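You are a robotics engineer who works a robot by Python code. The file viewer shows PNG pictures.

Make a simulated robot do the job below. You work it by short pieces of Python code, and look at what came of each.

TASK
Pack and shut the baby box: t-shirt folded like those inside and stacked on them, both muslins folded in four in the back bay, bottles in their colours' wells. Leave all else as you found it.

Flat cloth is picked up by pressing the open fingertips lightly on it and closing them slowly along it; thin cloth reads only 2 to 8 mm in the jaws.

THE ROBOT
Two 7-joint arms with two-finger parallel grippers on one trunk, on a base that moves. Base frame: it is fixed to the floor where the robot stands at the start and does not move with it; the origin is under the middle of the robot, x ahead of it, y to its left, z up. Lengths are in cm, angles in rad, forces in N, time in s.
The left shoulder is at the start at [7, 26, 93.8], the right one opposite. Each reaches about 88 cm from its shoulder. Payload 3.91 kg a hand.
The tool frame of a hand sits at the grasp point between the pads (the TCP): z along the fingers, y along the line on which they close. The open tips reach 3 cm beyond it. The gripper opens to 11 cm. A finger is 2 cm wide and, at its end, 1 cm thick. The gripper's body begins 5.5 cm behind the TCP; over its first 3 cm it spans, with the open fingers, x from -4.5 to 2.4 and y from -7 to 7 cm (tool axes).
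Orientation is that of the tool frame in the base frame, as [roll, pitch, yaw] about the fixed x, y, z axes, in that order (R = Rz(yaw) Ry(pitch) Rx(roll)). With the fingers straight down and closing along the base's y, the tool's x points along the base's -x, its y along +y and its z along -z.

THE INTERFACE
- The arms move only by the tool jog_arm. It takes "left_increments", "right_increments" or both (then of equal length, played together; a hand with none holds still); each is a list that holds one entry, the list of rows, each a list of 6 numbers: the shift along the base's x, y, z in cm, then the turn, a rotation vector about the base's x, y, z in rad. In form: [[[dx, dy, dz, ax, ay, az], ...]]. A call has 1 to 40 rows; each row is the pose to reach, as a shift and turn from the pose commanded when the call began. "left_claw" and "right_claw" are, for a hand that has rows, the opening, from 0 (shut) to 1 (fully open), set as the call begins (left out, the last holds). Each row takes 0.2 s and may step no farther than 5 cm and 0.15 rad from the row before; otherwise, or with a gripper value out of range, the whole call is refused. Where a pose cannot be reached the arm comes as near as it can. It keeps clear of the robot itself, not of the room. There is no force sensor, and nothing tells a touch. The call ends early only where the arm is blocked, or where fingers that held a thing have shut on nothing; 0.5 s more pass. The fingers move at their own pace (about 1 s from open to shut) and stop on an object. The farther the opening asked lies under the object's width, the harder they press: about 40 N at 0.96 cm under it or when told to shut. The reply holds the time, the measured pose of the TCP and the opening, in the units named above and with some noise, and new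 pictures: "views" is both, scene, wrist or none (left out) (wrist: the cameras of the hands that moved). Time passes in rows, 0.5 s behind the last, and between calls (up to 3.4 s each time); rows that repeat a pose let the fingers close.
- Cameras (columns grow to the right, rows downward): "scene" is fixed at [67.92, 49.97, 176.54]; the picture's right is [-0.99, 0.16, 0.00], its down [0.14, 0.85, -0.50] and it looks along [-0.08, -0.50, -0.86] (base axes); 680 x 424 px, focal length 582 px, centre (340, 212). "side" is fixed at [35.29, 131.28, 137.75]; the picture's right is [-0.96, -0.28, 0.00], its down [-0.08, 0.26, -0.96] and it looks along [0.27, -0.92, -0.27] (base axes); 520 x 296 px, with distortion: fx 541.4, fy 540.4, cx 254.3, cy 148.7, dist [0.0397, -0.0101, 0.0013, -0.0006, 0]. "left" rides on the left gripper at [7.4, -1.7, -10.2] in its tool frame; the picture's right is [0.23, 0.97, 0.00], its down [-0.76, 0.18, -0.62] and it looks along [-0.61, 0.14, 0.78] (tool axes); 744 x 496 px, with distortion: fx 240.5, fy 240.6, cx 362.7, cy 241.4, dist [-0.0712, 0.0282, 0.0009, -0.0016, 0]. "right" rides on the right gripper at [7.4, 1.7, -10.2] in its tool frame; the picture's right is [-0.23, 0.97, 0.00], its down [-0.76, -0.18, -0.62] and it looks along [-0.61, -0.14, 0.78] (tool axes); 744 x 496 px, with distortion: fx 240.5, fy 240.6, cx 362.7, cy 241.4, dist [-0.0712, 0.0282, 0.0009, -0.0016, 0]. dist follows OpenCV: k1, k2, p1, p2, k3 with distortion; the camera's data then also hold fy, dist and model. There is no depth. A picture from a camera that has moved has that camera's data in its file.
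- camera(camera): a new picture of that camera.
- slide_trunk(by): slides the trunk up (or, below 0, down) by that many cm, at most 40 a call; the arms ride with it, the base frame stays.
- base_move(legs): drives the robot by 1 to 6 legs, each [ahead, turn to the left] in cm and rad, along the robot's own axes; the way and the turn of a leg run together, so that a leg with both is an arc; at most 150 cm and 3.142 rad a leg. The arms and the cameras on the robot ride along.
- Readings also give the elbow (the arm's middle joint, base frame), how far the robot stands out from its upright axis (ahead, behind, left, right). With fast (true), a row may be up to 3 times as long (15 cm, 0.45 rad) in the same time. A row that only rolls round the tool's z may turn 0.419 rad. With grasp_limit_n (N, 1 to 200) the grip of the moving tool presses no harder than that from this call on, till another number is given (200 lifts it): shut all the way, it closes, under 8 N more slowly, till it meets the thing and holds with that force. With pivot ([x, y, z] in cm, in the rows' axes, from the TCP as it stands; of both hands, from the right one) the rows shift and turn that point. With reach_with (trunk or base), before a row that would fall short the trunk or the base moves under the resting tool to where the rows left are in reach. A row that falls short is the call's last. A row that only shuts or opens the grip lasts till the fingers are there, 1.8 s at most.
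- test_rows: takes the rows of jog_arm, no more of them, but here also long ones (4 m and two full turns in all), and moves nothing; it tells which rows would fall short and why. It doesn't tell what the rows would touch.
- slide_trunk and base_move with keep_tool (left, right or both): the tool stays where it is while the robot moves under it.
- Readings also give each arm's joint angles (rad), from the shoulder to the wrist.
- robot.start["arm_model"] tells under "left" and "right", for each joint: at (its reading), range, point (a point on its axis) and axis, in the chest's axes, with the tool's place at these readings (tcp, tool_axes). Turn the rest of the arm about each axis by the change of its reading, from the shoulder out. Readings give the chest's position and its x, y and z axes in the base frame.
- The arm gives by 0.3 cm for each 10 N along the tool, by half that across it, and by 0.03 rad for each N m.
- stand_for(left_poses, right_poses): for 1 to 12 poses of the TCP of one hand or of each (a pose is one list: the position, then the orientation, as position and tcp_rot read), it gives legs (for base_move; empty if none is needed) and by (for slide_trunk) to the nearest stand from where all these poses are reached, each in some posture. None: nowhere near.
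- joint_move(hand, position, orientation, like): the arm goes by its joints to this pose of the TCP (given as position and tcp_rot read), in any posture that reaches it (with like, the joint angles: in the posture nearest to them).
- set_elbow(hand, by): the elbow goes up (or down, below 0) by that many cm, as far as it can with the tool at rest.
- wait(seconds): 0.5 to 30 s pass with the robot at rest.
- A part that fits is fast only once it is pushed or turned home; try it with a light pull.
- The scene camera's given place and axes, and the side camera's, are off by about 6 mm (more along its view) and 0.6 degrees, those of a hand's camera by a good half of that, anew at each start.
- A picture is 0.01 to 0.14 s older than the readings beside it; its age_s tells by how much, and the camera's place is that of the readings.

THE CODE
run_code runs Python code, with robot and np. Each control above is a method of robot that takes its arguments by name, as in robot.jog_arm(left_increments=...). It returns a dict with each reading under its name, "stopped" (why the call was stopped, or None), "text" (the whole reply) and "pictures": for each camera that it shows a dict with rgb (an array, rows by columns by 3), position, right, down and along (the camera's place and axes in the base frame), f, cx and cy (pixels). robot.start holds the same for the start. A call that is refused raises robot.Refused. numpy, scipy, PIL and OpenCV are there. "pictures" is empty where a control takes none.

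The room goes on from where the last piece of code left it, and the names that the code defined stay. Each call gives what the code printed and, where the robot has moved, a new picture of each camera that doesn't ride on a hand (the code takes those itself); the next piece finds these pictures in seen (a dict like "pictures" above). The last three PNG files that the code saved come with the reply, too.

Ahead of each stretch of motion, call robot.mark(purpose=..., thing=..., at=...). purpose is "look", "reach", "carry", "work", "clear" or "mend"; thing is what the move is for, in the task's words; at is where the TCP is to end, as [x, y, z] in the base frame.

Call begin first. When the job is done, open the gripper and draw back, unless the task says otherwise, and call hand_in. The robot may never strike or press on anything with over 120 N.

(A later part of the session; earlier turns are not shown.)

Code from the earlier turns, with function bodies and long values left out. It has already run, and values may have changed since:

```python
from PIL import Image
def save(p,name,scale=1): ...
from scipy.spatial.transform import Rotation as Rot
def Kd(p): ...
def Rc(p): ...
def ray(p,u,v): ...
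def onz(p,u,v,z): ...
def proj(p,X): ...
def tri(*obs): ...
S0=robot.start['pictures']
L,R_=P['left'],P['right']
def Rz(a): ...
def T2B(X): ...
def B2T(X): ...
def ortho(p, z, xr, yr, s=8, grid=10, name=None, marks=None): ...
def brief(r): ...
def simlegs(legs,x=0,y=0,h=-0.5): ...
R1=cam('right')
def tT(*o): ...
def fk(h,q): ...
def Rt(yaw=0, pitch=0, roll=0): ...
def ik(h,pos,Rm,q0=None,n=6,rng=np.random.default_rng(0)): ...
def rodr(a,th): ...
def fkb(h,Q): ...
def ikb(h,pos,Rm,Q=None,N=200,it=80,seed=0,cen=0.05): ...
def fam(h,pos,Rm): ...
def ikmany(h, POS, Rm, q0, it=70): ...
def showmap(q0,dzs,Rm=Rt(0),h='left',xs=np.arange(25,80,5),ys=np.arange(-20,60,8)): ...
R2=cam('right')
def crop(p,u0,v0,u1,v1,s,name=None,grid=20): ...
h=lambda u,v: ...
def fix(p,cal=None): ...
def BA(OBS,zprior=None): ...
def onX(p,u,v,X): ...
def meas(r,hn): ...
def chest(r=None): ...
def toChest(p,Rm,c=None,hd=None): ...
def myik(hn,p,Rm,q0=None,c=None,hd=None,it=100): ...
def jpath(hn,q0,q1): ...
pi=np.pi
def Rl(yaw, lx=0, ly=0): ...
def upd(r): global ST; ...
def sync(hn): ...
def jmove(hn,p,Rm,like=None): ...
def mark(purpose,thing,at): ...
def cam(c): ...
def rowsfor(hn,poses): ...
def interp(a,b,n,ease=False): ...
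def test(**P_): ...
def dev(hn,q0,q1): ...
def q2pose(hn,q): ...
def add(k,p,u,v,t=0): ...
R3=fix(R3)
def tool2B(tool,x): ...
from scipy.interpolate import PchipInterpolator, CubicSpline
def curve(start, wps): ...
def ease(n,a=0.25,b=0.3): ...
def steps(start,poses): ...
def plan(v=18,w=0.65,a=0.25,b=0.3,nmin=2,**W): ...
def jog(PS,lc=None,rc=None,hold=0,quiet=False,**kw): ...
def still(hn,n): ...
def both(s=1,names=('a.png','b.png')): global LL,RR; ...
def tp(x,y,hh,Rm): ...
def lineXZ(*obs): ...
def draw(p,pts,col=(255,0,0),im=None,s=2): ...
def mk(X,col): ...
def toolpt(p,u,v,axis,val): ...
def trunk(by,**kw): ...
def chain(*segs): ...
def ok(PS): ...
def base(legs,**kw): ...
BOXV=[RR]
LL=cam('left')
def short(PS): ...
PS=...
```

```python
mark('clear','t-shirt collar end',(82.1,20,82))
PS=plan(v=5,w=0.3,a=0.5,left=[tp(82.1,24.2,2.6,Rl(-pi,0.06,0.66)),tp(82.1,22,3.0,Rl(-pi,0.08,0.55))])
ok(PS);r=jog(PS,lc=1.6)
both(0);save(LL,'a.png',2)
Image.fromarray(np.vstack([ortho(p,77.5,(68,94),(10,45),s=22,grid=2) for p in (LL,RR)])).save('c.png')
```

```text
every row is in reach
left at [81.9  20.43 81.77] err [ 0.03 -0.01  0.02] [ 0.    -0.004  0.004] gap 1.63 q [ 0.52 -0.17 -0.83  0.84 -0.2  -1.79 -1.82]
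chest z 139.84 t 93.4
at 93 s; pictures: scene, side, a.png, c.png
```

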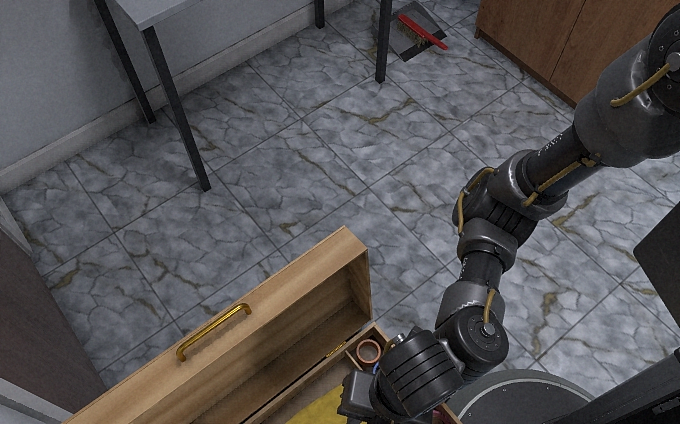

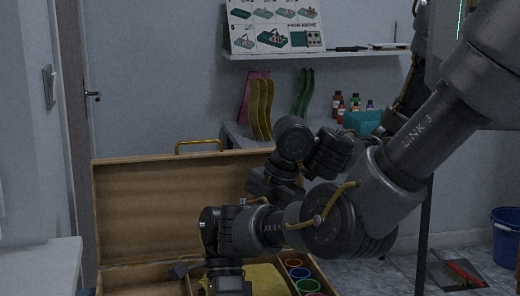

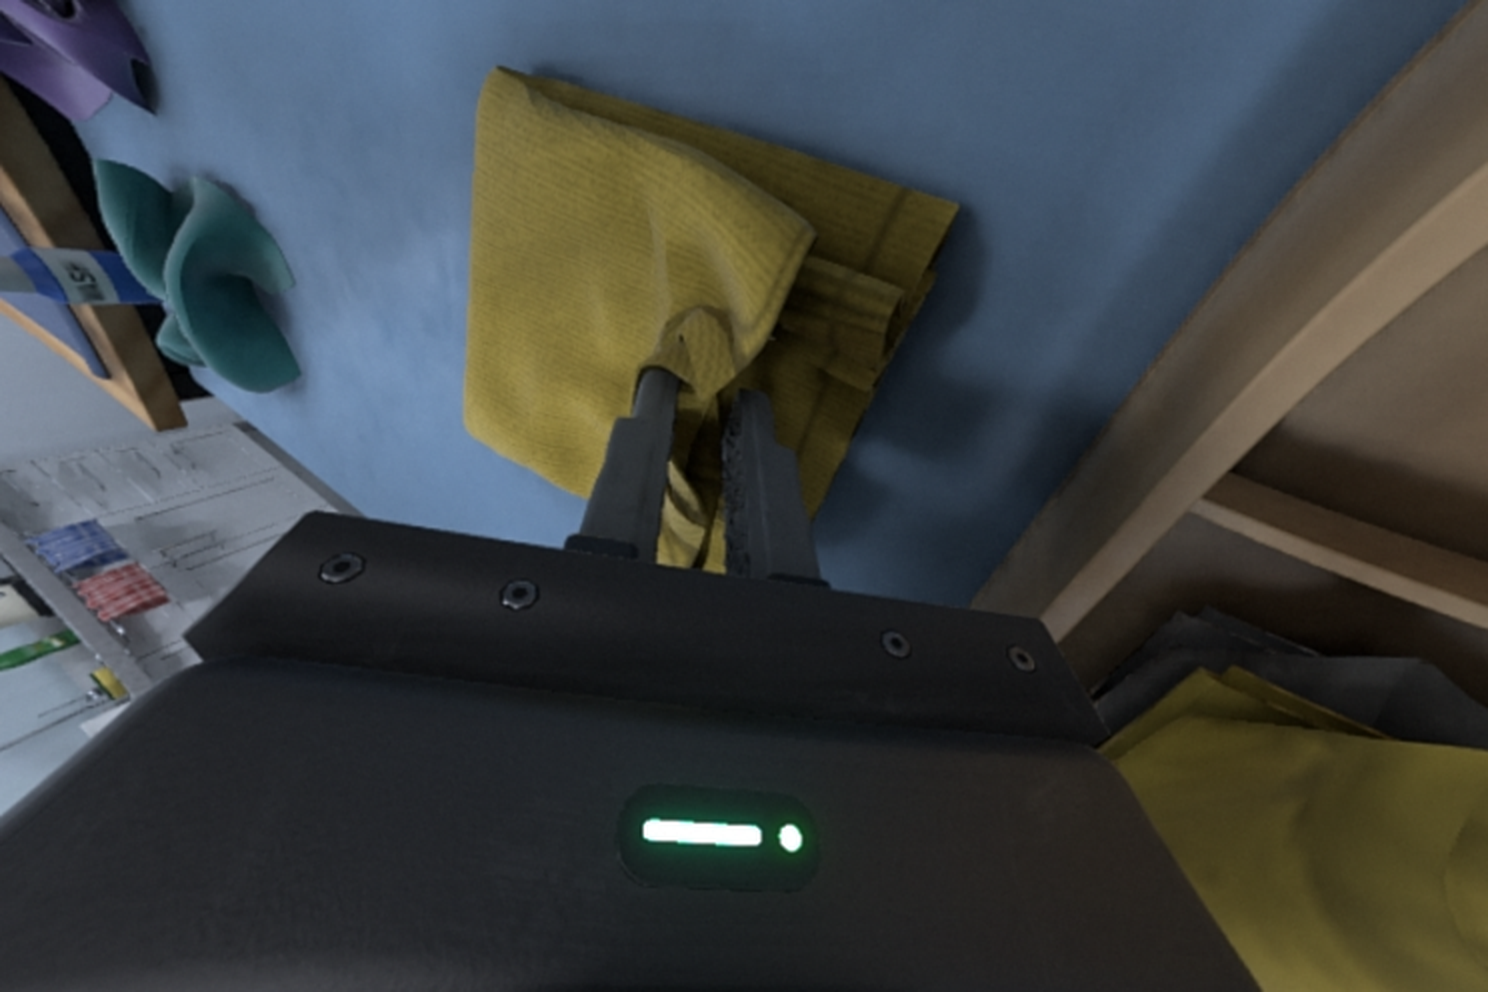

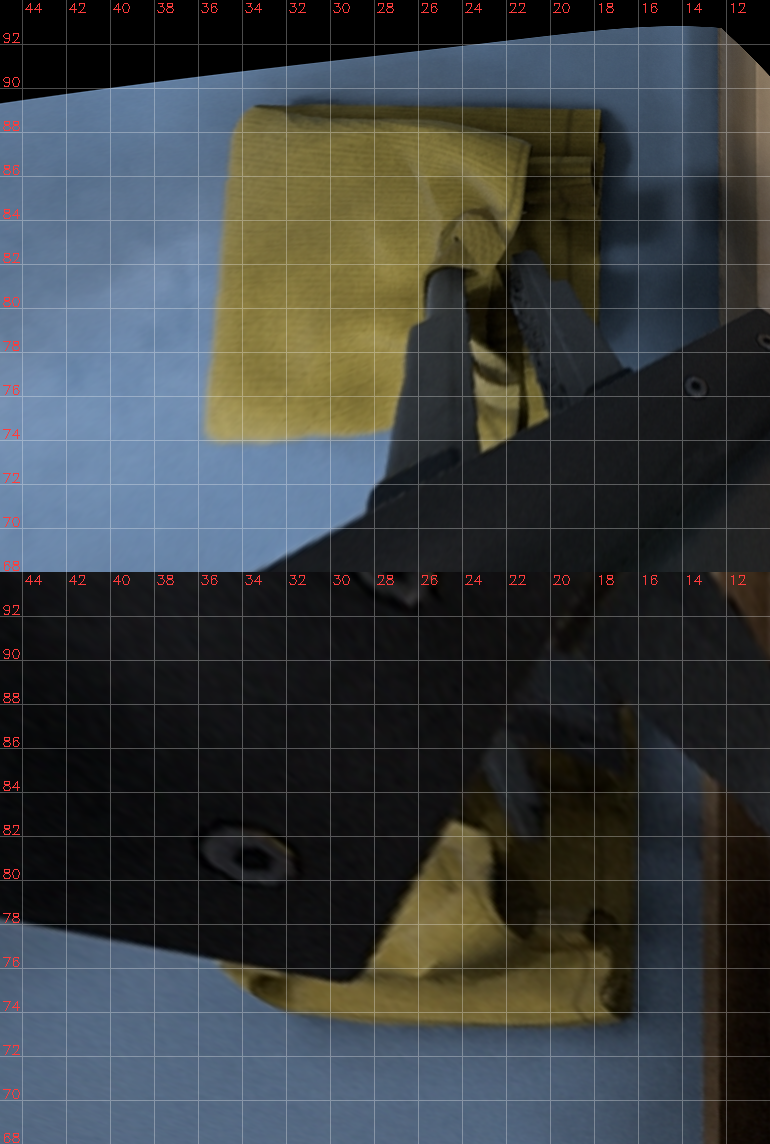

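```python
PS=chain(dict(v=5,w=0.3,a=0.4,b=0,left=[tp(82.1,19.5,2.8,Rl(-pi,0.08,0.42)),tp(82.1,17.0,3.2,Rl(-pi,0.08,0.3))]),
         dict(v=12,a=0.1,left=[tp(82.5,16.3,6,Rl(-pi,0.08,0.2)),tp(85,19,10.5,Rl(-pi,0.08,0.0))]))
ok(PS);r=jog(PS)
both(0);save(LL,'a.png',2)
Image.fromarray(np.vstack([ortho(p,77.5,(68,94),(10,45),s=22,grid=2) for p in (LL,RR)])).save('c.png')
```

```text
every row is in reach
left at [84.77 19.02 89.7 ] err [0.01 0.02 0.01] [ 0.002 -0.002 -0.003] gap 1.63 q [ 0.29 -0.12 -0.37  1.48 -0.36 -1.75 -2.04]
chest z 139.84 t 96.2
at 96 s; pictures: scene, side, a.png, c.png
```

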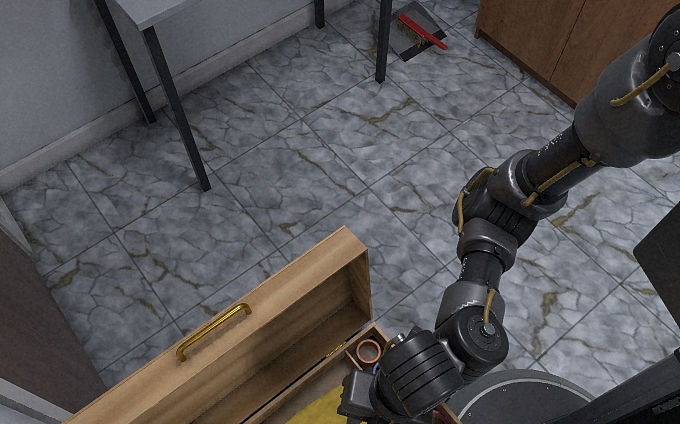

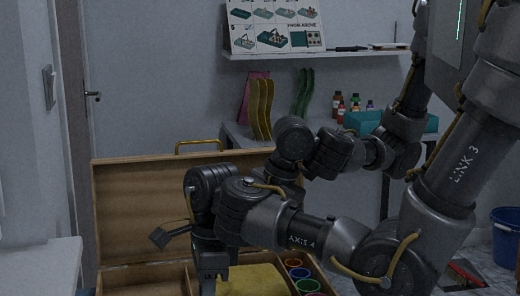

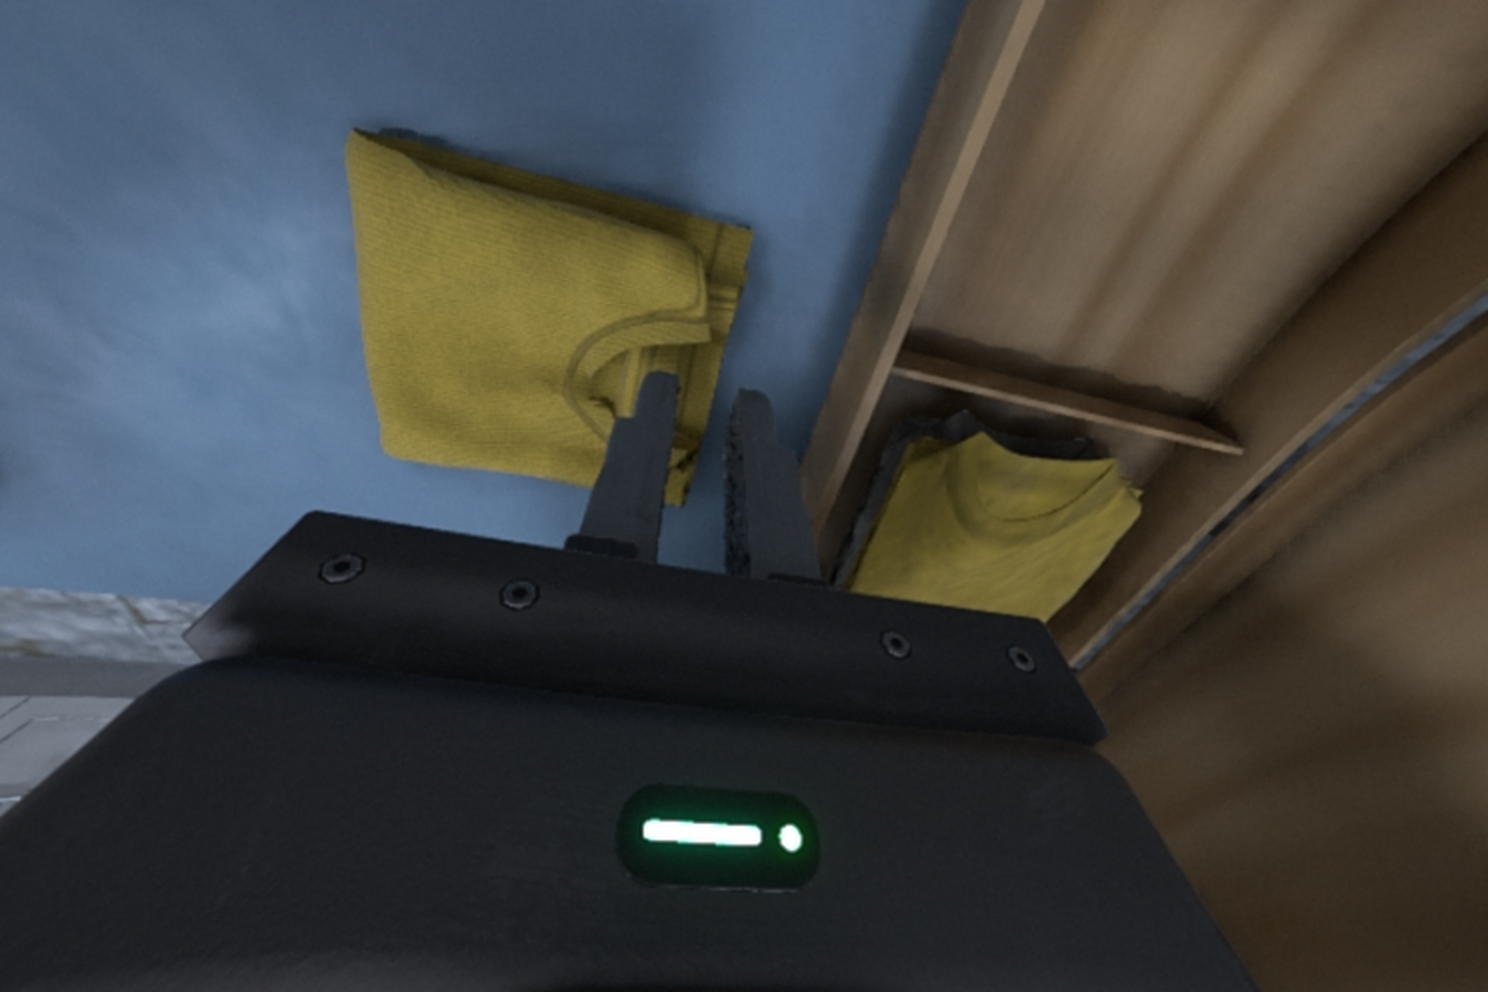

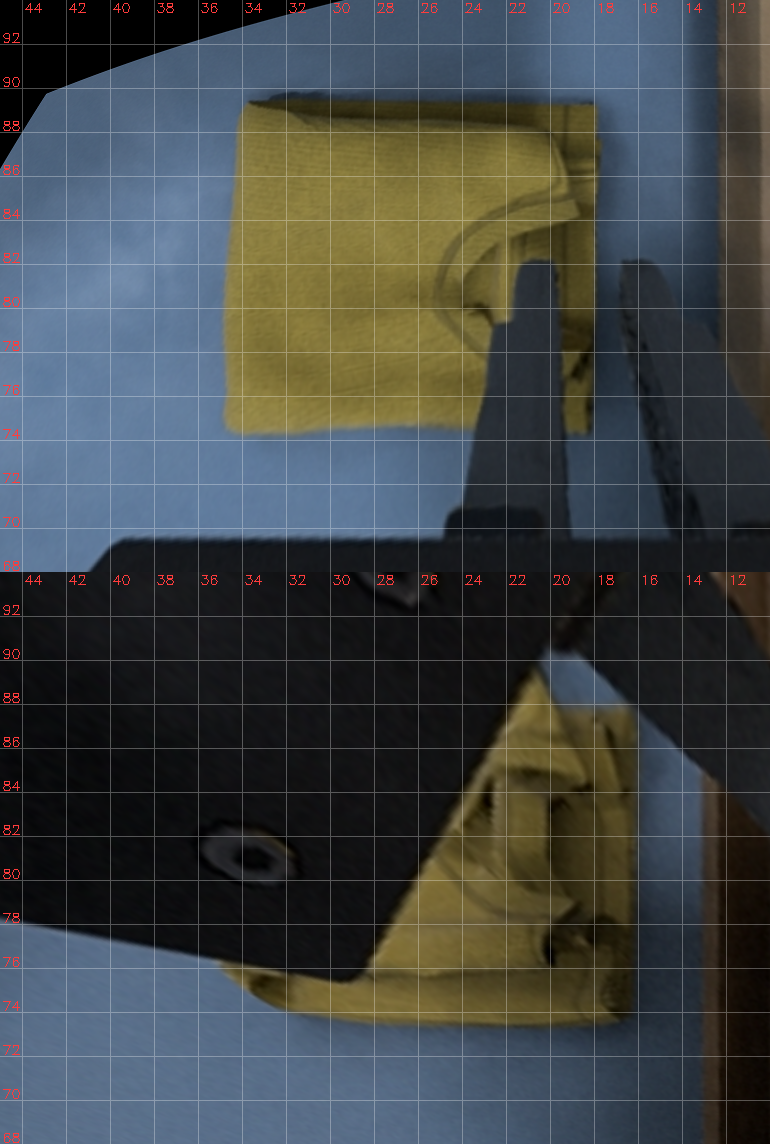

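```python
BOXV.append(LL)
def pair(cx,cy,hh,phi,s,aL,aR,b,dh=0):
    Rp=Rz(phi);out={}
    for hn,sg,a,yaw in (('left',1,aL,-pi),('right',-1,aR,0)):
        Rm=Rp@Rl(yaw,-sg*a,0);Rm=Rot.from_rotvec(Rp@np.array([b,0,0])).as_matrix()@Rm
        p=np.array([cx,cy,0])+sg*s*Rp[:,0]
        out[hn]=tp(p[0],p[1],hh+0.93*abs(np.sin(a))+sg*dh,Rm)
    return out
def pairpath(keys,v=12,w=0.5,a=0.25,b=0.3):
    K=np.array(keys,float);d=np.maximum(np.linalg.norm(np.diff(K[:,:3],axis=0),axis=1),np.abs(np.diff(K[:,[3,5,6,7]],axis=0)).max(1)*15)+1e-3
    sp=PchipInterpolator(np.r_[0,np.cumsum(d)]/d.sum(),K);st=pair(*K[0])
    for n in range(2,200):
        ps=[pair(*sp(s)) for s in ease(n,a,b)];out={hn:[p[hn] for p in ps] for hn in st}
        if all((lambda x:x[0]<=v*.2 and x[1]<=min(w*.2,.145))(steps(st[hn],out[hn])) for hn in st): return out
def short(PS,n=330):
    r=robot.test_rows(**{hn+'_increments':[rowsfor(hn,ps)] for hn,ps in PS.items()});return r['text'][:n].replace('\n',' | ')
def cat(*A): return {hn:sum([a[hn] for a in A],[]) for hn in A[0]}
for aL,aR in [(0.05,0.45),(0.1,0.35),(0,0.55)]:
    k0=(81.8,21.4,0.5,0,4.95,aL,aR,0.05)
    p0=pair(*k0);p1=pair(81.8,21.4,6,0,5.5,aL,aR,0.05)
    A=plan(v=24,w=0.72,a=0,b=0,left=[p1['left'],p0['left']],right=[tp(72,12,13,Rl(0.3,0.4)),p1['right'],p0['right']])
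    B=pairpath([k0,(81,22,8,0.1,4.95,aL,aR,0),(77,19,16.5,0.6,4.95,0.1,0.4,-0.15),(72,8,17,1.25,4.95,0.3,0.15,-0.3),(68,0,16,pi/2,4.95,0.4,0,-0.3),(72,0,11,pi/2,4.95,0.4,0,-0.15),(77,0,4,pi/2,4.95,0.4,0,0)],v=24,w=0.72,a=0,b=0)
    print(aL,aR,len(A['left']),len(B['left']),short(cat(A,B),600))
```

```text
0.05 0.45 9 23 left hand would fall short: row 28 (row 28: the arm would meet the robot's body; short by 2.6 cm and 0.052 rad; another posture of the arm reaches the last pose; with reach_with the robot looks for a place from which the rows are in reach)
0.1 0.35 9 24 left hand would fall short: row 28 (row 28: the arm would meet the robot's body; short by 0.7 cm and 0.017 rad; another posture of the arm reaches the last pose; with reach_with the robot looks for a place from which the rows are in reach)
0 0.55 9 24 left hand would fall short: row 28 (row 28: the arm would meet the robot's body; short by 0.4 cm and 0.017 rad; another posture of the arm reaches the last pose; with reach_with the robot looks for a place from which the rows are in reach)
at 96 s; pictures: scene, side
```

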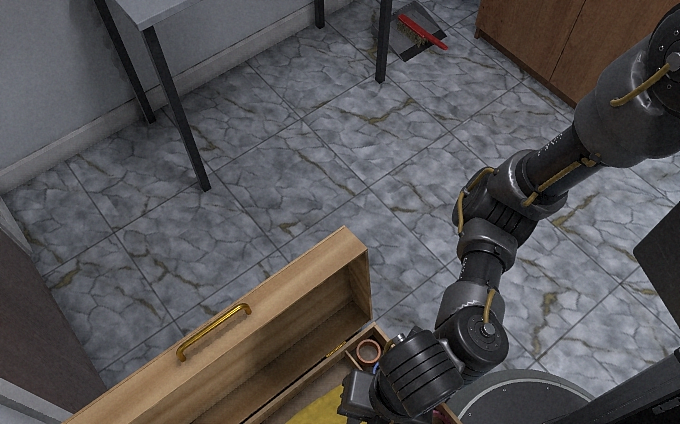

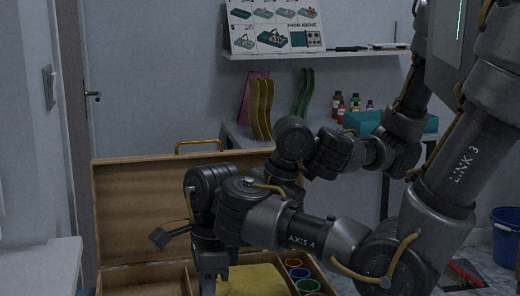

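```python
fR2=fix(R2);fR1=fix(R1);fL=fix(L);fR=fix(R_);fR3=fix(R3);RB=BOXV[0];LB=BOXV[1]
Ss=S0['side'];Sc=S0['scene']
print('lid far top rim corner',tT((RB,*h(220,772)),(Ss,227/2.5,408/2.5)))
print('lid near top rim corner',tT((Sc,367,251),(Ss,755/2.5,373/2.5),(fR2,*h(322,120))))
print('lid near top outer corner',tT((Sc,345,226),(fR2,*h(284,133)),(fR1,*h(328,563))))
print('lid near hinge corner',tT((Sc,372,320),(Ss,762/2.5,612/2.5),(fR2,*h(447,115)),(fL,*h(273,350))))
print('handle a',tT((Sc,246,305),(Ss,550/2.5,352/2.5),(fR2,*h(396,306))),'b',tT((Sc,179,350),(Ss,443/2.5,358/2.5),(fR2,*h(436,370))))
print('divider2 R',tT((RB,*h(503,349)),(LB,*h(1242,453))),'L',tT((LB,*h(892,370)),(fR3,*h(581,182))))
print('stack collar R',tT((RB,*h(606,371)),(LB,*h(1115,459))),'L',tT((RB,*h(733,437)),(LB,*h(981,432))),'shoulder R',tT((RB,*h(562,320)),(LB,*h(1141,505))))
ims=[ortho(p,z,(56,106),(-16,16),s=14,grid=2) for p,z in ((RB,79.0),(RB,80.6),(LB,79.0))]
Image.fromarray(np.clip(np.hstack(ims)*1.3,0,255).astype(np.uint8)).save('a.png')
```

```text
lid far top rim corner (array([103.8, -14.5, 103.6]), [0.44, 0.44])
lid near top rim corner (array([ 58.3, -14.3, 104.2]), [0.39, 0.35, 0.21])
lid near top outer corner (array([ 58.1, -19.9, 102.8]), [0.17, 0.15, 0.05])
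lid near hinge corner (array([ 58.1, -11.6,  81.6]), [0.52, 0.62, 0.28, 0.31])
handle a (array([ 76.4, -17.1, 106.6]), [0.15, 0.19, 0.22]) b (array([ 85.7, -17.4, 106.4]), [0.35, 0.14, 0.32])
divider2 R (array([ 85.5, -10.5,  79.6]), [0.22, 0.22]) L (array([85.5, 10.8, 80.1]), [0.05, 0.05])
stack collar R (array([83.6, -4.2, 79.3]), [0.29, 0.29]) L (array([83.5,  4.6, 79.6]), [0.17, 0.17]) shoulder R (array([81.3, -7.4, 79.6]), [0.19, 0.19])
at 96 s; pictures: a.png
```

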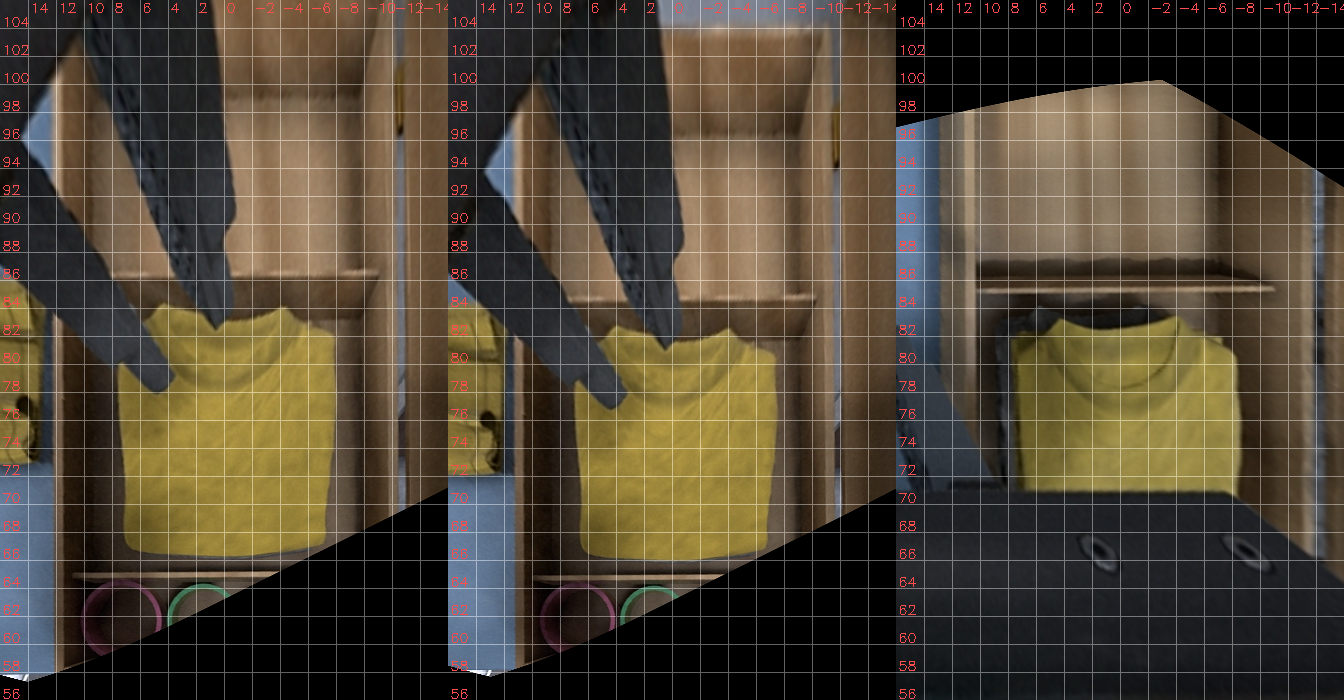

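```python
def handpts(hn,g):
    P_=[]
    for s in (1,-1):
        for x in (-.6,.6):
            P_+=[(x,s*(g/2+.35),2.65,.35),(x,s*(g/2+.5),1,.5),(x,s*(g/2+.9),-1,.6),(x,s*(g/2+1.3),-4,.8),(x,s*(g/2+1.3),-5.5,.8)]
        for x in (-2.4,0,2.2):
            for y in (0,2.5,5):
                for z in (-5.7,-7.7,-9.8): P_.append((x,s*y,z,.25))
        P_+=[(-4.2,s*2.5,-6.7,.3),(-4.2,s*2.5,-9.7,.3)]
    P_+=[(0,0,-12,3.9),(0,0,-15,4.4),(0,0,-19,6.2),(8.2,-1.9 if hn=='left' else 1.9,-11,1.7),(5.5,-1.2 if hn=='left' else 1.2,-12,.6)]
    return np.array(P_)
def obb(lo,hi,Rm=np.eye(3),o=(0,0,0)): return (np.array(lo,float),np.array(hi,float),Rm,np.array(o,float))
def lidR(a): return Rot.from_rotvec([a,0,0]).as_matrix()
HINGE=np.array([0,-11.7,81.2]);LIDA=pi/2+0.125
def lidboxes(a):
    Rm=lidR(a)
    return {'lid panel':obb((57.8,0,5),(104.1,23.4,5.8),Rm,HINGE),'lid top':obb((57.8,22.5,0),(104.1,23.4,5.8),Rm,HINGE),'lid hingewall':obb((57.8,0,0),(104.1,.9,5.8),Rm,HINGE),
            'lid near':obb((57.8,0,0),(58.7,23.4,5.8),Rm,HINGE),'lid far':obb((103.2,0,0),(104.1,23.4,5.8),Rm,HINGE),'handle':obb((75.8,23.4,2),(86.3,26.7,3),Rm,HINGE)}
ENV={'sill':obb((104.8,-3,90),(125,118,93)),'wall':obb((110,-200,0),(130,200,300)),'boxL':obb((57.8,10.9,76),(104.1,11.9,81)),'boxR':obb((57.8,-11.7,76),(104.1,-10.6,81)),
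     'boxF':obb((57.8,-11.7,76),(58.8,11.9,81)),'boxB':obb((103.1,-11.7,76),(104.1,11.9,81)),'div1':obb((64.7,-11,76),(65.3,11,79.9)),'div2':obb((85.2,-11,76),(85.8,11,79.9)),
     'table2':obb((51,82,60),(110,170,80)),
     'orange':obb((98.5,46.2,76),(101.8,49.6,83.6)),'green':obb((95.2,57.4,76),(100,62.3,84)),'pink':obb((94.7,72,76),(100.2,77.6,84)),'blue':obb((66.2,75.4,76),(70.5,79.8,85))}
ENV.update(lidboxes(LIDA))
def sdbox(P_,b):
    lo,hi,Rm,o=b;q=(P_-o)@Rm;d=np.abs(q-(lo+hi)/2)-(hi-lo)/2
    return np.linalg.norm(np.maximum(d,0),axis=1)+np.minimum(d.max(1),0)
def clear(PS,g=1,lim=2.0,skip=()):
    best={};W={}
    for hn,ps in PS.items():
        gg=g[hn] if isinstance(g,dict) else g
        H=handpts(hn,gg);W[hn]=[]
        for i,(p,Rm) in enumerate(ps):
            X=p+H[:,:3]@Rm.T;W[hn].append((X,H[:,3]))
            for k,b in ENV.items():
                if k in skip: continue
                d=sdbox(X,b)-H[:,3];j=d.argmin()
                if d[j]<best.get((hn,k),(lim,))[0]: best[(hn,k)]=(round(d[j],1),i+1,tuple(H[j,:3].round(1).tolist()))
            m=H[:,2]<-3;d=(X[m,2]-H[m,3]-76).min()
            if d<best.get((hn,'table'),(lim,))[0]: best[(hn,'table')]=(round(d,1),i+1)
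    if len(W)==2:
        for i,((A,ra),(B,rb)) in enumerate(zip(W['left'],W['right'])):
            d=(np.linalg.norm(A[:,None]-B[None],axis=2)-ra[:,None]-rb[None]).min()
            if d<best.get('hands',(lim+2,))[0]: best['hands']=(round(d,1),i+1)
    print('clear:',{k:tuple(float(x) if np.isscalar(x) else x for x in v) for k,v in best.items()})
aL,aR=0.1,0.4
k0=(81.8,21.4,0.5,0,4.95,aL,aR,0.05)
p0=pair(*k0);p1=pair(81.8,21.4,6,0,5.5,aL,aR,0.05)
A=plan(v=24,w=0.72,a=0,b=0,left=[p1['left'],p0['left']],right=[tp(72,12,13,Rl(0.3,0.4)),p1['right'],p0['right']]);clear(A,5.5)
for x0,l2 in [(69.5,0.55),(71,0.55),(69.5,0.65)]:
    KEYS=[k0,(81,23,8,0.1,4.95,aL,aR,0),(77,20,16.5,0.65,4.95,0.15,0.35,-0.15),(72.5,9,17,1.3,4.95,0.4,0.1,-0.3),(x0,1.2,16,pi/2,4.95,l2,-0.12,-0.3),(72.5,0.3,11.5,pi/2,4.95,l2,-0.12,-0.15),(77,0.2,4,pi/2,4.95,0.42,0,0)]
    B=pairpath(KEYS,v=24,w=0.72,a=0,b=0)
    print(len(A['left']),len(B['left']),short(cat(A,B),600));clear(B,1.3)
```

```text
clear: {}
9 25 left hand would fall short: row 28 (row 28: the arm would meet the robot's body; short by 1.1 cm and 0.017 rad; another posture of the arm reaches the last pose; with reach_with the robot looks for a place from which the rows are in reach)
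clear: {('right', 'lid top'): (1.8, 20.0, (8.2, 1.9, -11.0))}
9 25 left hand would fall short: row 28 (row 28: the arm would meet the robot's body; short by 1.1 cm and 0.017 rad; another posture of the arm reaches the last pose; with reach_with the robot looks for a place from which the rows are in reach)
clear: {('right', 'lid top'): (1.8, 20.0, (8.2, 1.9, -11.0))}
9 25 left hand would fall short: row 24, 25, 26, 27, 28, 29, 30, 31, 32, 33, 34 (row 24: the arm would meet the robot's body; short by 1.2 cm and 0.052 rad; another posture of the arm reaches the last pose; with reach_with the robot looks for a place from which the rows are in reach)
clear: {('right', 'lid top'): (1.8, 20.0, (8.2, 1.9, -11.0))}
at 96 s; pictures: scene, side
```

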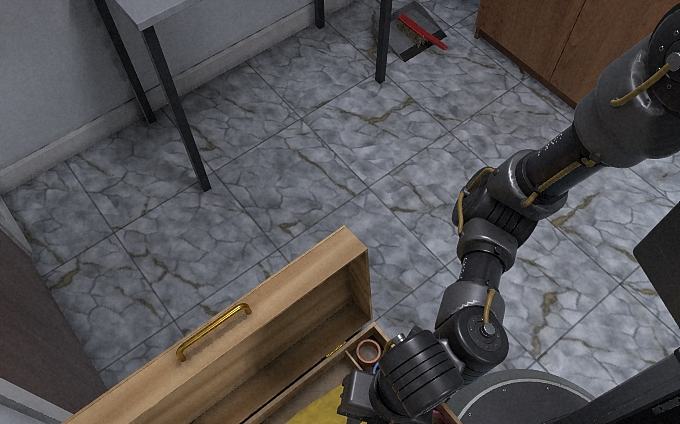

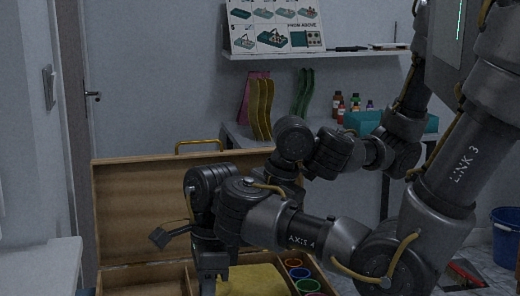

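```python
for x1,x2,x0,bb,l2 in [(80,77,70,-0.2,0.5),(80,77,70,-0.1,0.5),(80,76,71,-0.3,0.5),(78,74,70,-0.15,0.48),(82,80,71,-0.2,0.45)]:
    KEYS=[k0,(81.5,23,8,0.1,4.95,aL,aR,0),(x1,20,16.2,0.65,4.95,0.15,0.35,bb/2),(x2,9,16.6,1.35,4.95,0.38,0.05,bb),(x0,1.2,15.5,pi/2,4.95,l2,-0.1,bb),(72.5,0.3,11.5,pi/2,4.95,l2,-0.1,bb/2),(77,0.2,4,pi/2,4.95,0.42,0,0)]
    B=pairpath(KEYS,v=20,w=0.72,a=0,b=0)
    print(x1,x2,x0,bb,len(B['left']),short(cat(A,B),400));clear(B,1.3)
```

```text
80 77 70 -0.2 27 left hand would fall short: row 22, 24, 25, 26, 27, 28, 29, 30, 31, 32, 33, 34, 35, 36 (row 22: the arm would meet the robot's body; short by 0.9 cm and 0.052 rad; another posture of the arm reaches the last pose; with reach_with the robot looks for a place from which the rows are in reach)
clear: {('right', 'lid top'): (1.5, 22.0, (8.2, 1.9, -11.0))}
80 77 70 -0.1 28 left hand would fall short: row 22, 25, 26, 27, 28, 29, 30, 31, 32, 33, 34, 35, 36, 37 (row 22: the arm would meet the robot's body; short by 1.0 cm and 0.07 rad; another posture of the arm reaches the last pose; with reach_with the robot looks for a place from which the rows are in reach) | right hand would fall short: row 19 (row 19: the arm would meet the robot's body; short by 0.7 cm and 0.052 r
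clear: {('right', 'lid top'): (1.5, 23.0, (8.2, 1.9, -11.0))}
80 76 71 -0.3 27 left hand would fall short: row 30 (row 30: the arm would meet the robot's body; short by 1.5 cm and 0.052 rad; another posture of the arm reaches the last pose; with reach_with the robot looks for a place from which the rows are in reach)
clear: {('right', 'lid top'): (1.6, 22.0, (8.2, 1.9, -11.0))}
78 74 70 -0.15 26 left hand would fall short: row 24, 25, 26, 27, 28, 29, 30, 31, 32, 33, 34, 35 (row 24: the arm would meet the robot's body; short by 1.8 cm and 0.07 rad; another posture of the arm reaches the last pose; with reach_with the robot looks for a place from which the rows are in reach)
clear: {('right', 'lid top'): (1.5, 21.0, (8.2, 1.9, -11.0))}
82 80 71 -0.2 28 left hand would fall short: row 21, 24, 25, 26, 27, 28, 29, 30, 31, 32, 33, 34, 35, 36, 37 (row 21: the arm would meet the robot's body; short by 1.0 cm and 0.07 rad; another posture of the arm reaches the last pose; with reach_with the robot looks for a place from which the rows are in reach)
clear: {('right', 'lid top'): (1.5, 23.0, (8.2, 1.9, -11.0))}
at 96 s; pictures: scene, side
```

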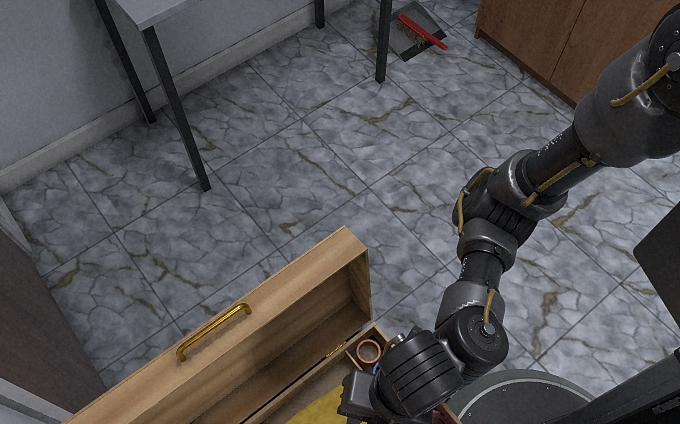

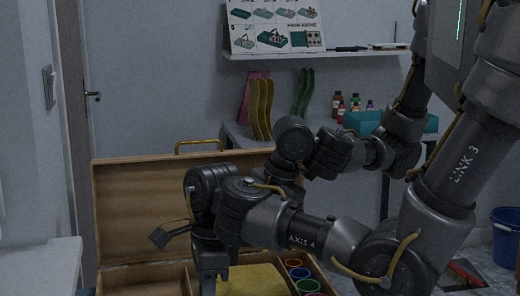

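```python
def shiftz(PS,dz): return {hn:[(p+np.array([0,0,dz]),Rm) for p,Rm in ps] for hn,ps in PS.items()}
for bb,l2,dz in [(-0.45,0.5,0),(-0.55,0.45,0),(-0.3,0.5,-3),(-0.42,0.48,-3)]:
    KEYS=[k0,(81.5,23,8,0.1,4.95,aL,aR,0),(79,20,16.2,0.65,4.95,0.1,0.38,bb/2),(75,9,16.6,1.35,4.95,0.36,0.08,bb),(70,1.2,15.5,pi/2,4.95,l2,-0.1,bb),(72.5,0.3,11.5,pi/2,4.95,l2,-0.1,bb*.7),(77,0.2,4,pi/2,4.95,0.42,0,0)]
    B=pairpath(KEYS,v=20,w=0.72,a=0,b=0)
    print(bb,l2,dz,len(B['left']),short(shiftz(cat(A,B),dz),400));clear(B,1.3)
```

```text
-0.45 0.5 0 29 left hand would fall short: row 34 (row 34: the arm would meet the robot's body; short by 1.7 cm and 0.052 rad; another posture of the arm reaches the last pose; with reach_with the robot looks for a place from which the rows are in reach)
clear: {('right', 'lid top'): (1.7, 23.0, (8.2, 1.9, -11.0))}
-0.55 0.45 0 30 left hand would fall short: row 35 (row 35: the arm would meet the robot's body; short by 0.8 cm and 0.035 rad; another posture of the arm reaches the last pose; with reach_with the robot looks for a place from which the rows are in reach)
clear: {('right', 'lid top'): (2.0, 23.0, (8.2, 1.9, -11.0))}
-0.3 0.5 -3 27 left hand would fall short: row 23, 24, 25, 26, 27, 28, 29, 30, 31, 32, 33, 34, 35, 36 (row 23: the arm would meet the robot's body; short by 0.9 cm and 0.052 rad; another posture of the arm reaches the last pose; with reach_with the robot looks for a place from which the rows are in reach)
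clear: {('right', 'lid top'): (1.6, 22.0, (8.2, 1.9, -11.0))}
-0.42 0.48 -3 28 left hand would fall short: row 31 (row 31: the arm would meet the robot's body; short by 0.9 cm and 0.017 rad; another posture of the arm reaches the last pose; with reach_with the robot looks for a place from which the rows are in reach)
clear: {('right', 'lid top'): (1.7, 22.0, (8.2, 1.9, -11.0))}
at 96 s; pictures: scene, side
```

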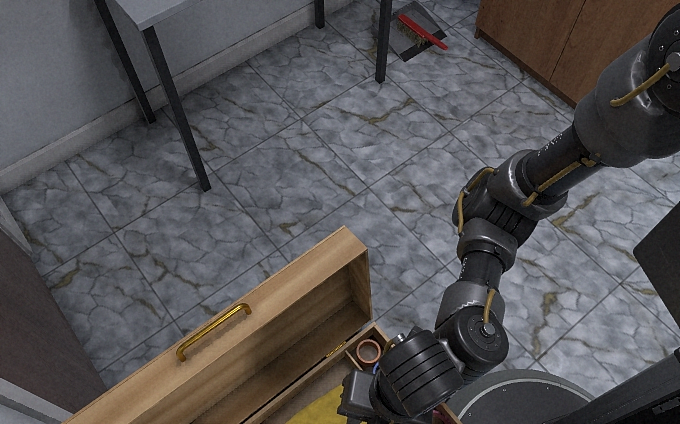

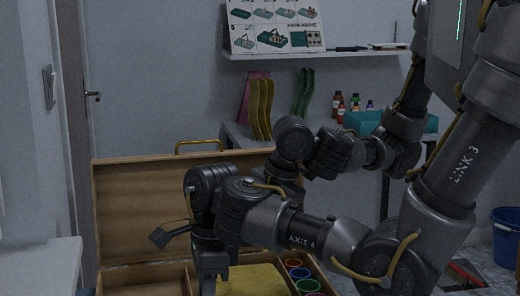

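```python
def rotabout(PS,ang):
    c,hd=chest();c=np.array([c[0],c[1],0])
    return {hn:[(c+Rz(ang)@(p-c),Rz(ang)@Rm) for p,Rm in ps] for hn,ps in PS.items()}
def keyrot(k,ang):
    c,hd=chest();p=c[:2]+Rz(ang)[:2,:2]@(np.array(k[:2])-c[:2]);return (p[0],p[1],k[2],k[3]+ang)+tuple(k[4:])
for dh in (0.12,0.2,0.3):
  for bb in (-0.35,-0.5):
    kk=(71,2,16,pi/2,4.95,0.42,-0.05,bb)
    K1=[k0,(81.5,23,8,0.1,4.95,aL,aR,0),(80,21,16,0.7,4.95,0.1,0.38,bb/2),keyrot(kk,dh)]
    K2=[kk,(70.5,0.6,13.5,pi/2,4.95,0.45,-0.08,bb),(74,0.3,10,pi/2,4.95,0.42,-0.04,bb*.6),(77,0.2,4,pi/2,4.95,0.4,0,0)]
    B=pairpath(K1,v=22,w=0.72,a=0,b=0);C=pairpath(K2,v=15,w=0.6,a=0,b=0)
    print(dh,bb,len(B['left']),len(C['left']),short(cat(A,B,rotabout(C,dh)),400))
clear(C,1.3)
```

```text
0.12 -0.35 19 6 left hand would fall short: row 32 (row 32: the arm would meet the robot's body; short by 0.5 cm and 0.017 rad; another posture of the arm reaches the last pose; with reach_with the robot looks for a place from which the rows are in reach)
0.12 -0.5 20 7 left hand would fall short: row 35 (row 35: the arm would meet the robot's body; short by 0.7 cm and 0.035 rad; another posture of the arm reaches the last pose; with reach_with the robot looks for a place from which the rows are in reach)
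0.2 -0.35 20 6 left hand would fall short: row 34 (row 34: the arm would meet the robot's body; short by 1.6 cm and 0.052 rad; another posture of the arm reaches the last pose; with reach_with the robot looks for a place from which the rows are in reach)
0.2 -0.5 20 7 left hand would fall short: row 36 (row 36: the arm would meet the robot's body; short by 1.1 cm and 0.052 rad; another posture of the arm reaches the last pose; with reach_with the robot looks for a place from which the rows are in reach)
0.3 -0.35 20 6 left hand would fall short: row 35 (row 35: the arm would meet the robot's body; short by 2.4 cm and 0.07 rad; another posture of the arm reaches the last pose; with reach_with the robot looks for a place from which the rows are in reach) | right hand would fall short: row 23, 33 (row 23: the arm would meet the robot's body; short by 0.4 cm and 0.052 rad; another posture of the arm reaches the last 
0.3 -0.5 21 7 every row is in reach
clear: {('right', 'lid top'): (1.8, 1.0, (8.2, 1.9, -11.0))}
at 96 s; pictures: scene, side
```

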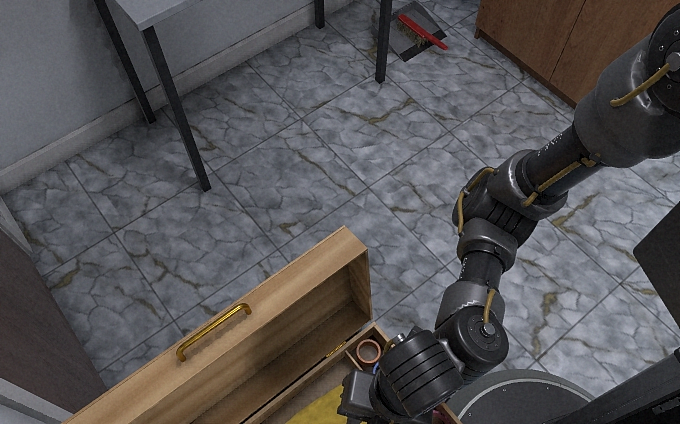

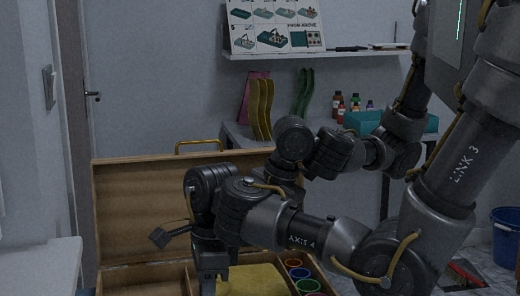

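```python
k0=(81.85,21.45,0.25,0,4.95,aL,aR,0.05)
p0=pair(*k0);p1=pair(81.85,21.45,5,0,5.3,aL,aR,0.05)
A=plan(v=16,w=0.65,b=0.45,left=[p1['left'],p0['left']],right=[tp(72,12,13,Rl(0.3,0.4)),p1['right'],p0['right']]);clear(A,5.5)
mark('reach','folded t-shirt',p0['left'][0])
ok(A);r=jog(A,lc=5.5,rc=5.5,grasp_limit_n=20)
both()
```

```text
clear: {}
every row is in reach
left at [87.11 21.29 79.76] err [ 0.01 -0.01  0.24] [ 0.    -0.007 -0.004] gap 5.54 q [ 0.41 -0.13 -0.28  0.97 -0.27 -1.51 -2.2 ]
right at [75.71 21.36 79.71] err [-0.02  0.05  0.14] [-0.002 -0.003  0.002] gap 5.5 q [ 0.08 -0.12 -0.87  1.35  0.37 -1.08  0.16]
chest z 139.83 t 100.3
at 100 s; pictures: scene, side, a.png, b.png
```

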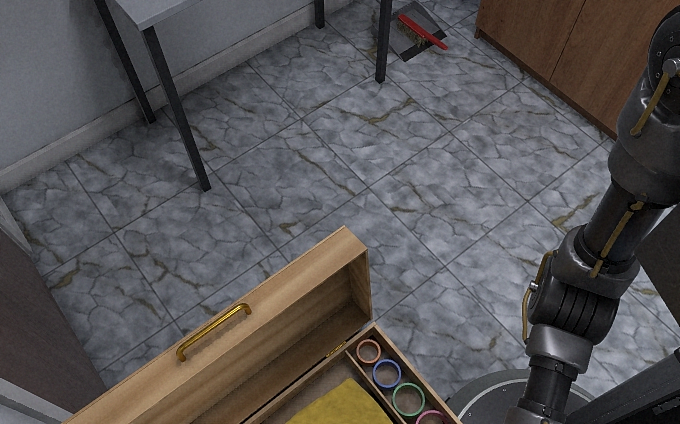

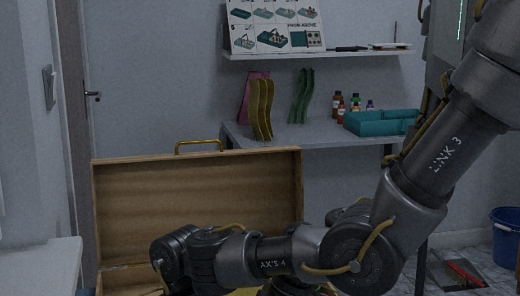

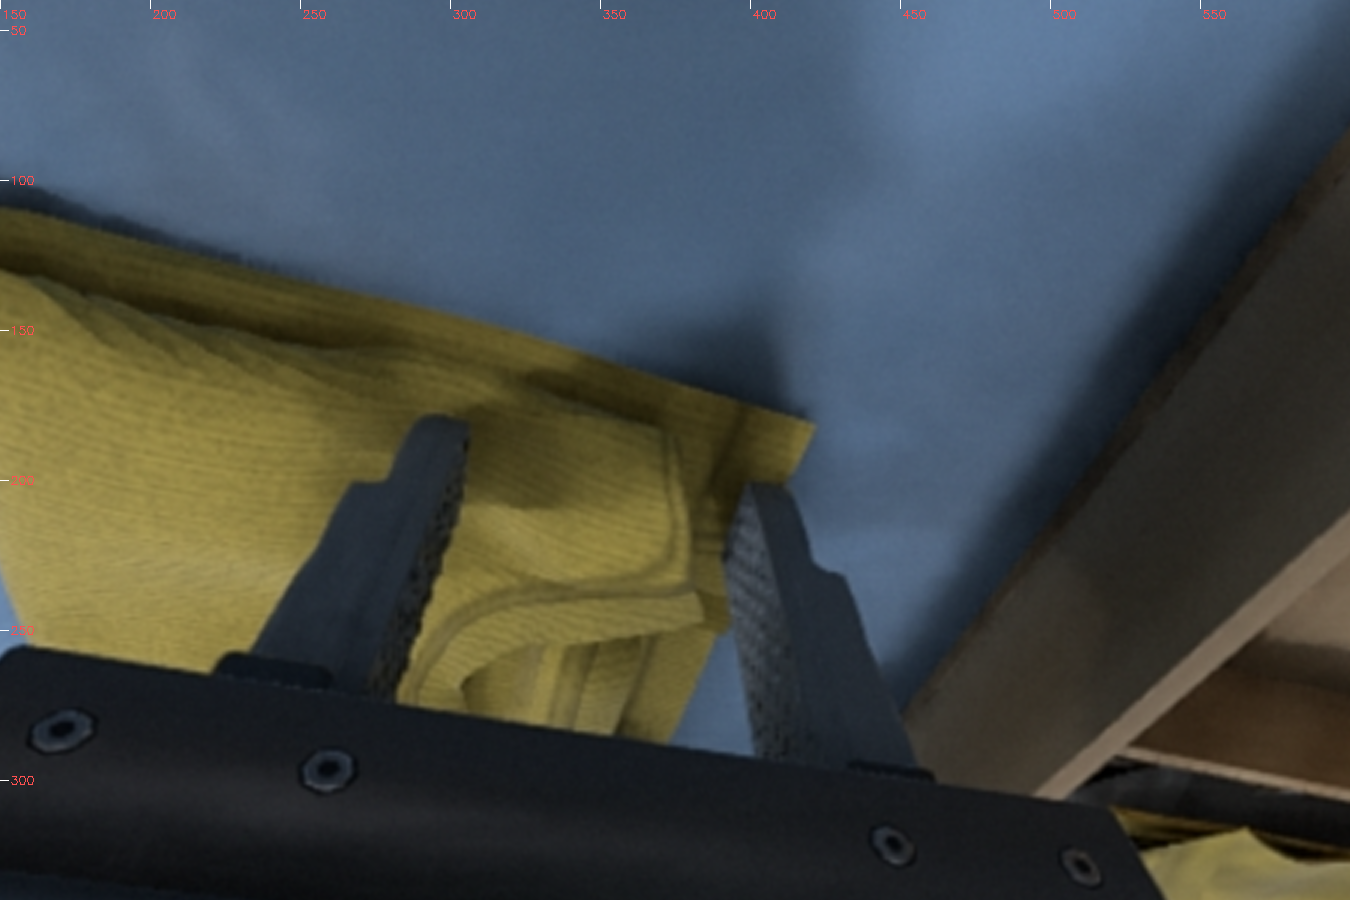

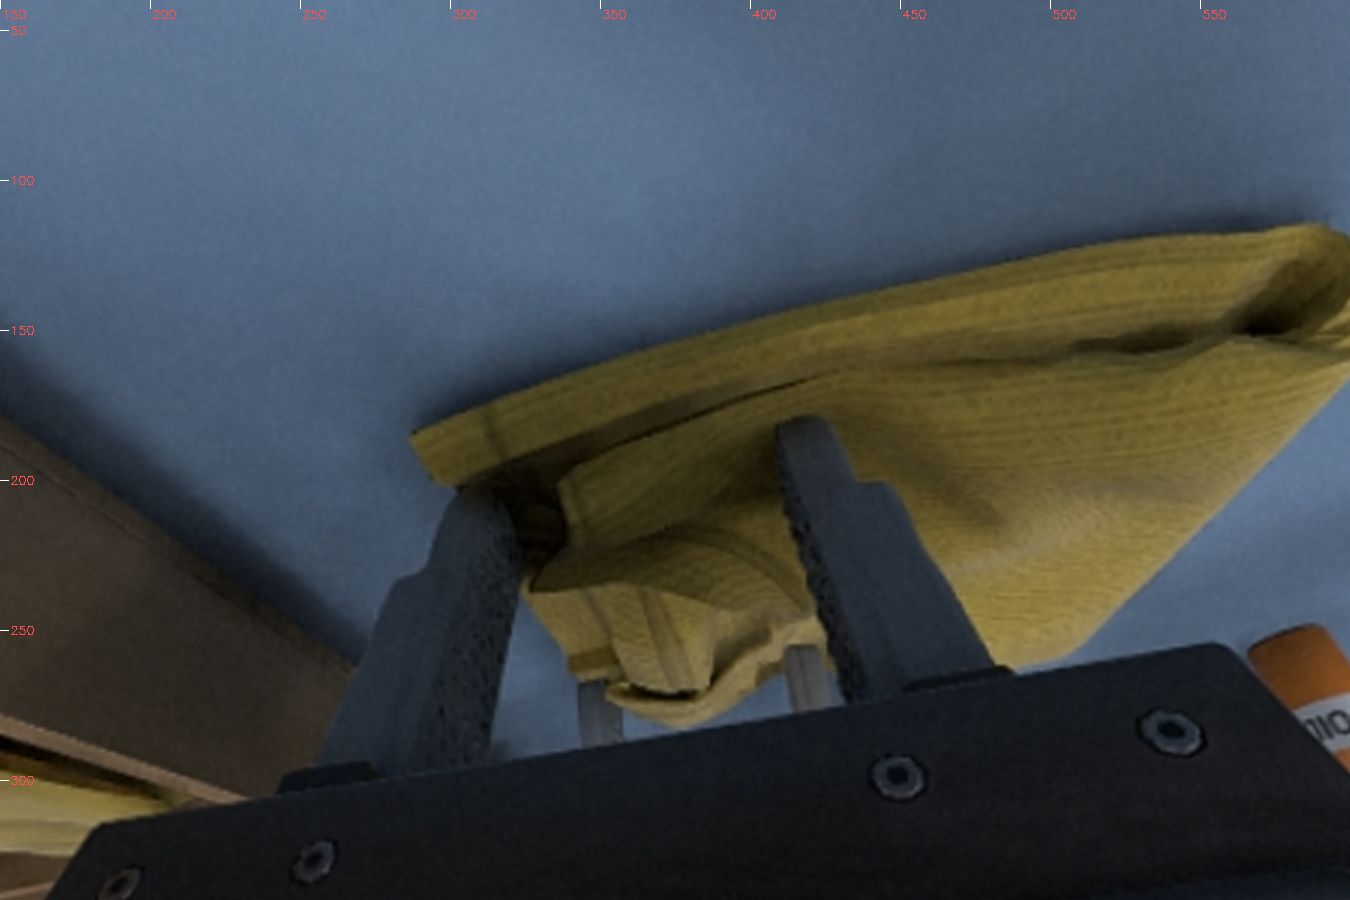

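```python
mark('work','pinch the folded t-shirt',p0['left'][0])
ps=[]
for i in range(19):
    g=max(1.2,5.5-1.35*0.2*i)
    ps.append(pair(81.85,21.45,0.22,0,4.95,aL,aR,min(0.18,0.36/(g+0.6)),dh=0.03))
r=jog({hn:[p[hn] for p in ps] for hn in ('left','right')},lc=0,rc=0,grasp_limit_n=7.5)
both()
```

```text
left at [87.04 20.85 79.77] err [-0.06 -0.06  0.29] [ 0.001 -0.002 -0.   ] gap 1.41 q [ 0.49 -0.14 -0.4   0.84 -0.22 -1.54 -2.14]
right at [75.76 21.01 79.72] err [0.03 0.06 0.25] [ 0.002 -0.007 -0.001] gap 1.66 q [ 0.02 -0.13 -0.68  1.39  0.08 -1.04  0.26]
chest z 139.83 t 104.3
at 104 s; pictures: scene, side, a.png, b.png
```

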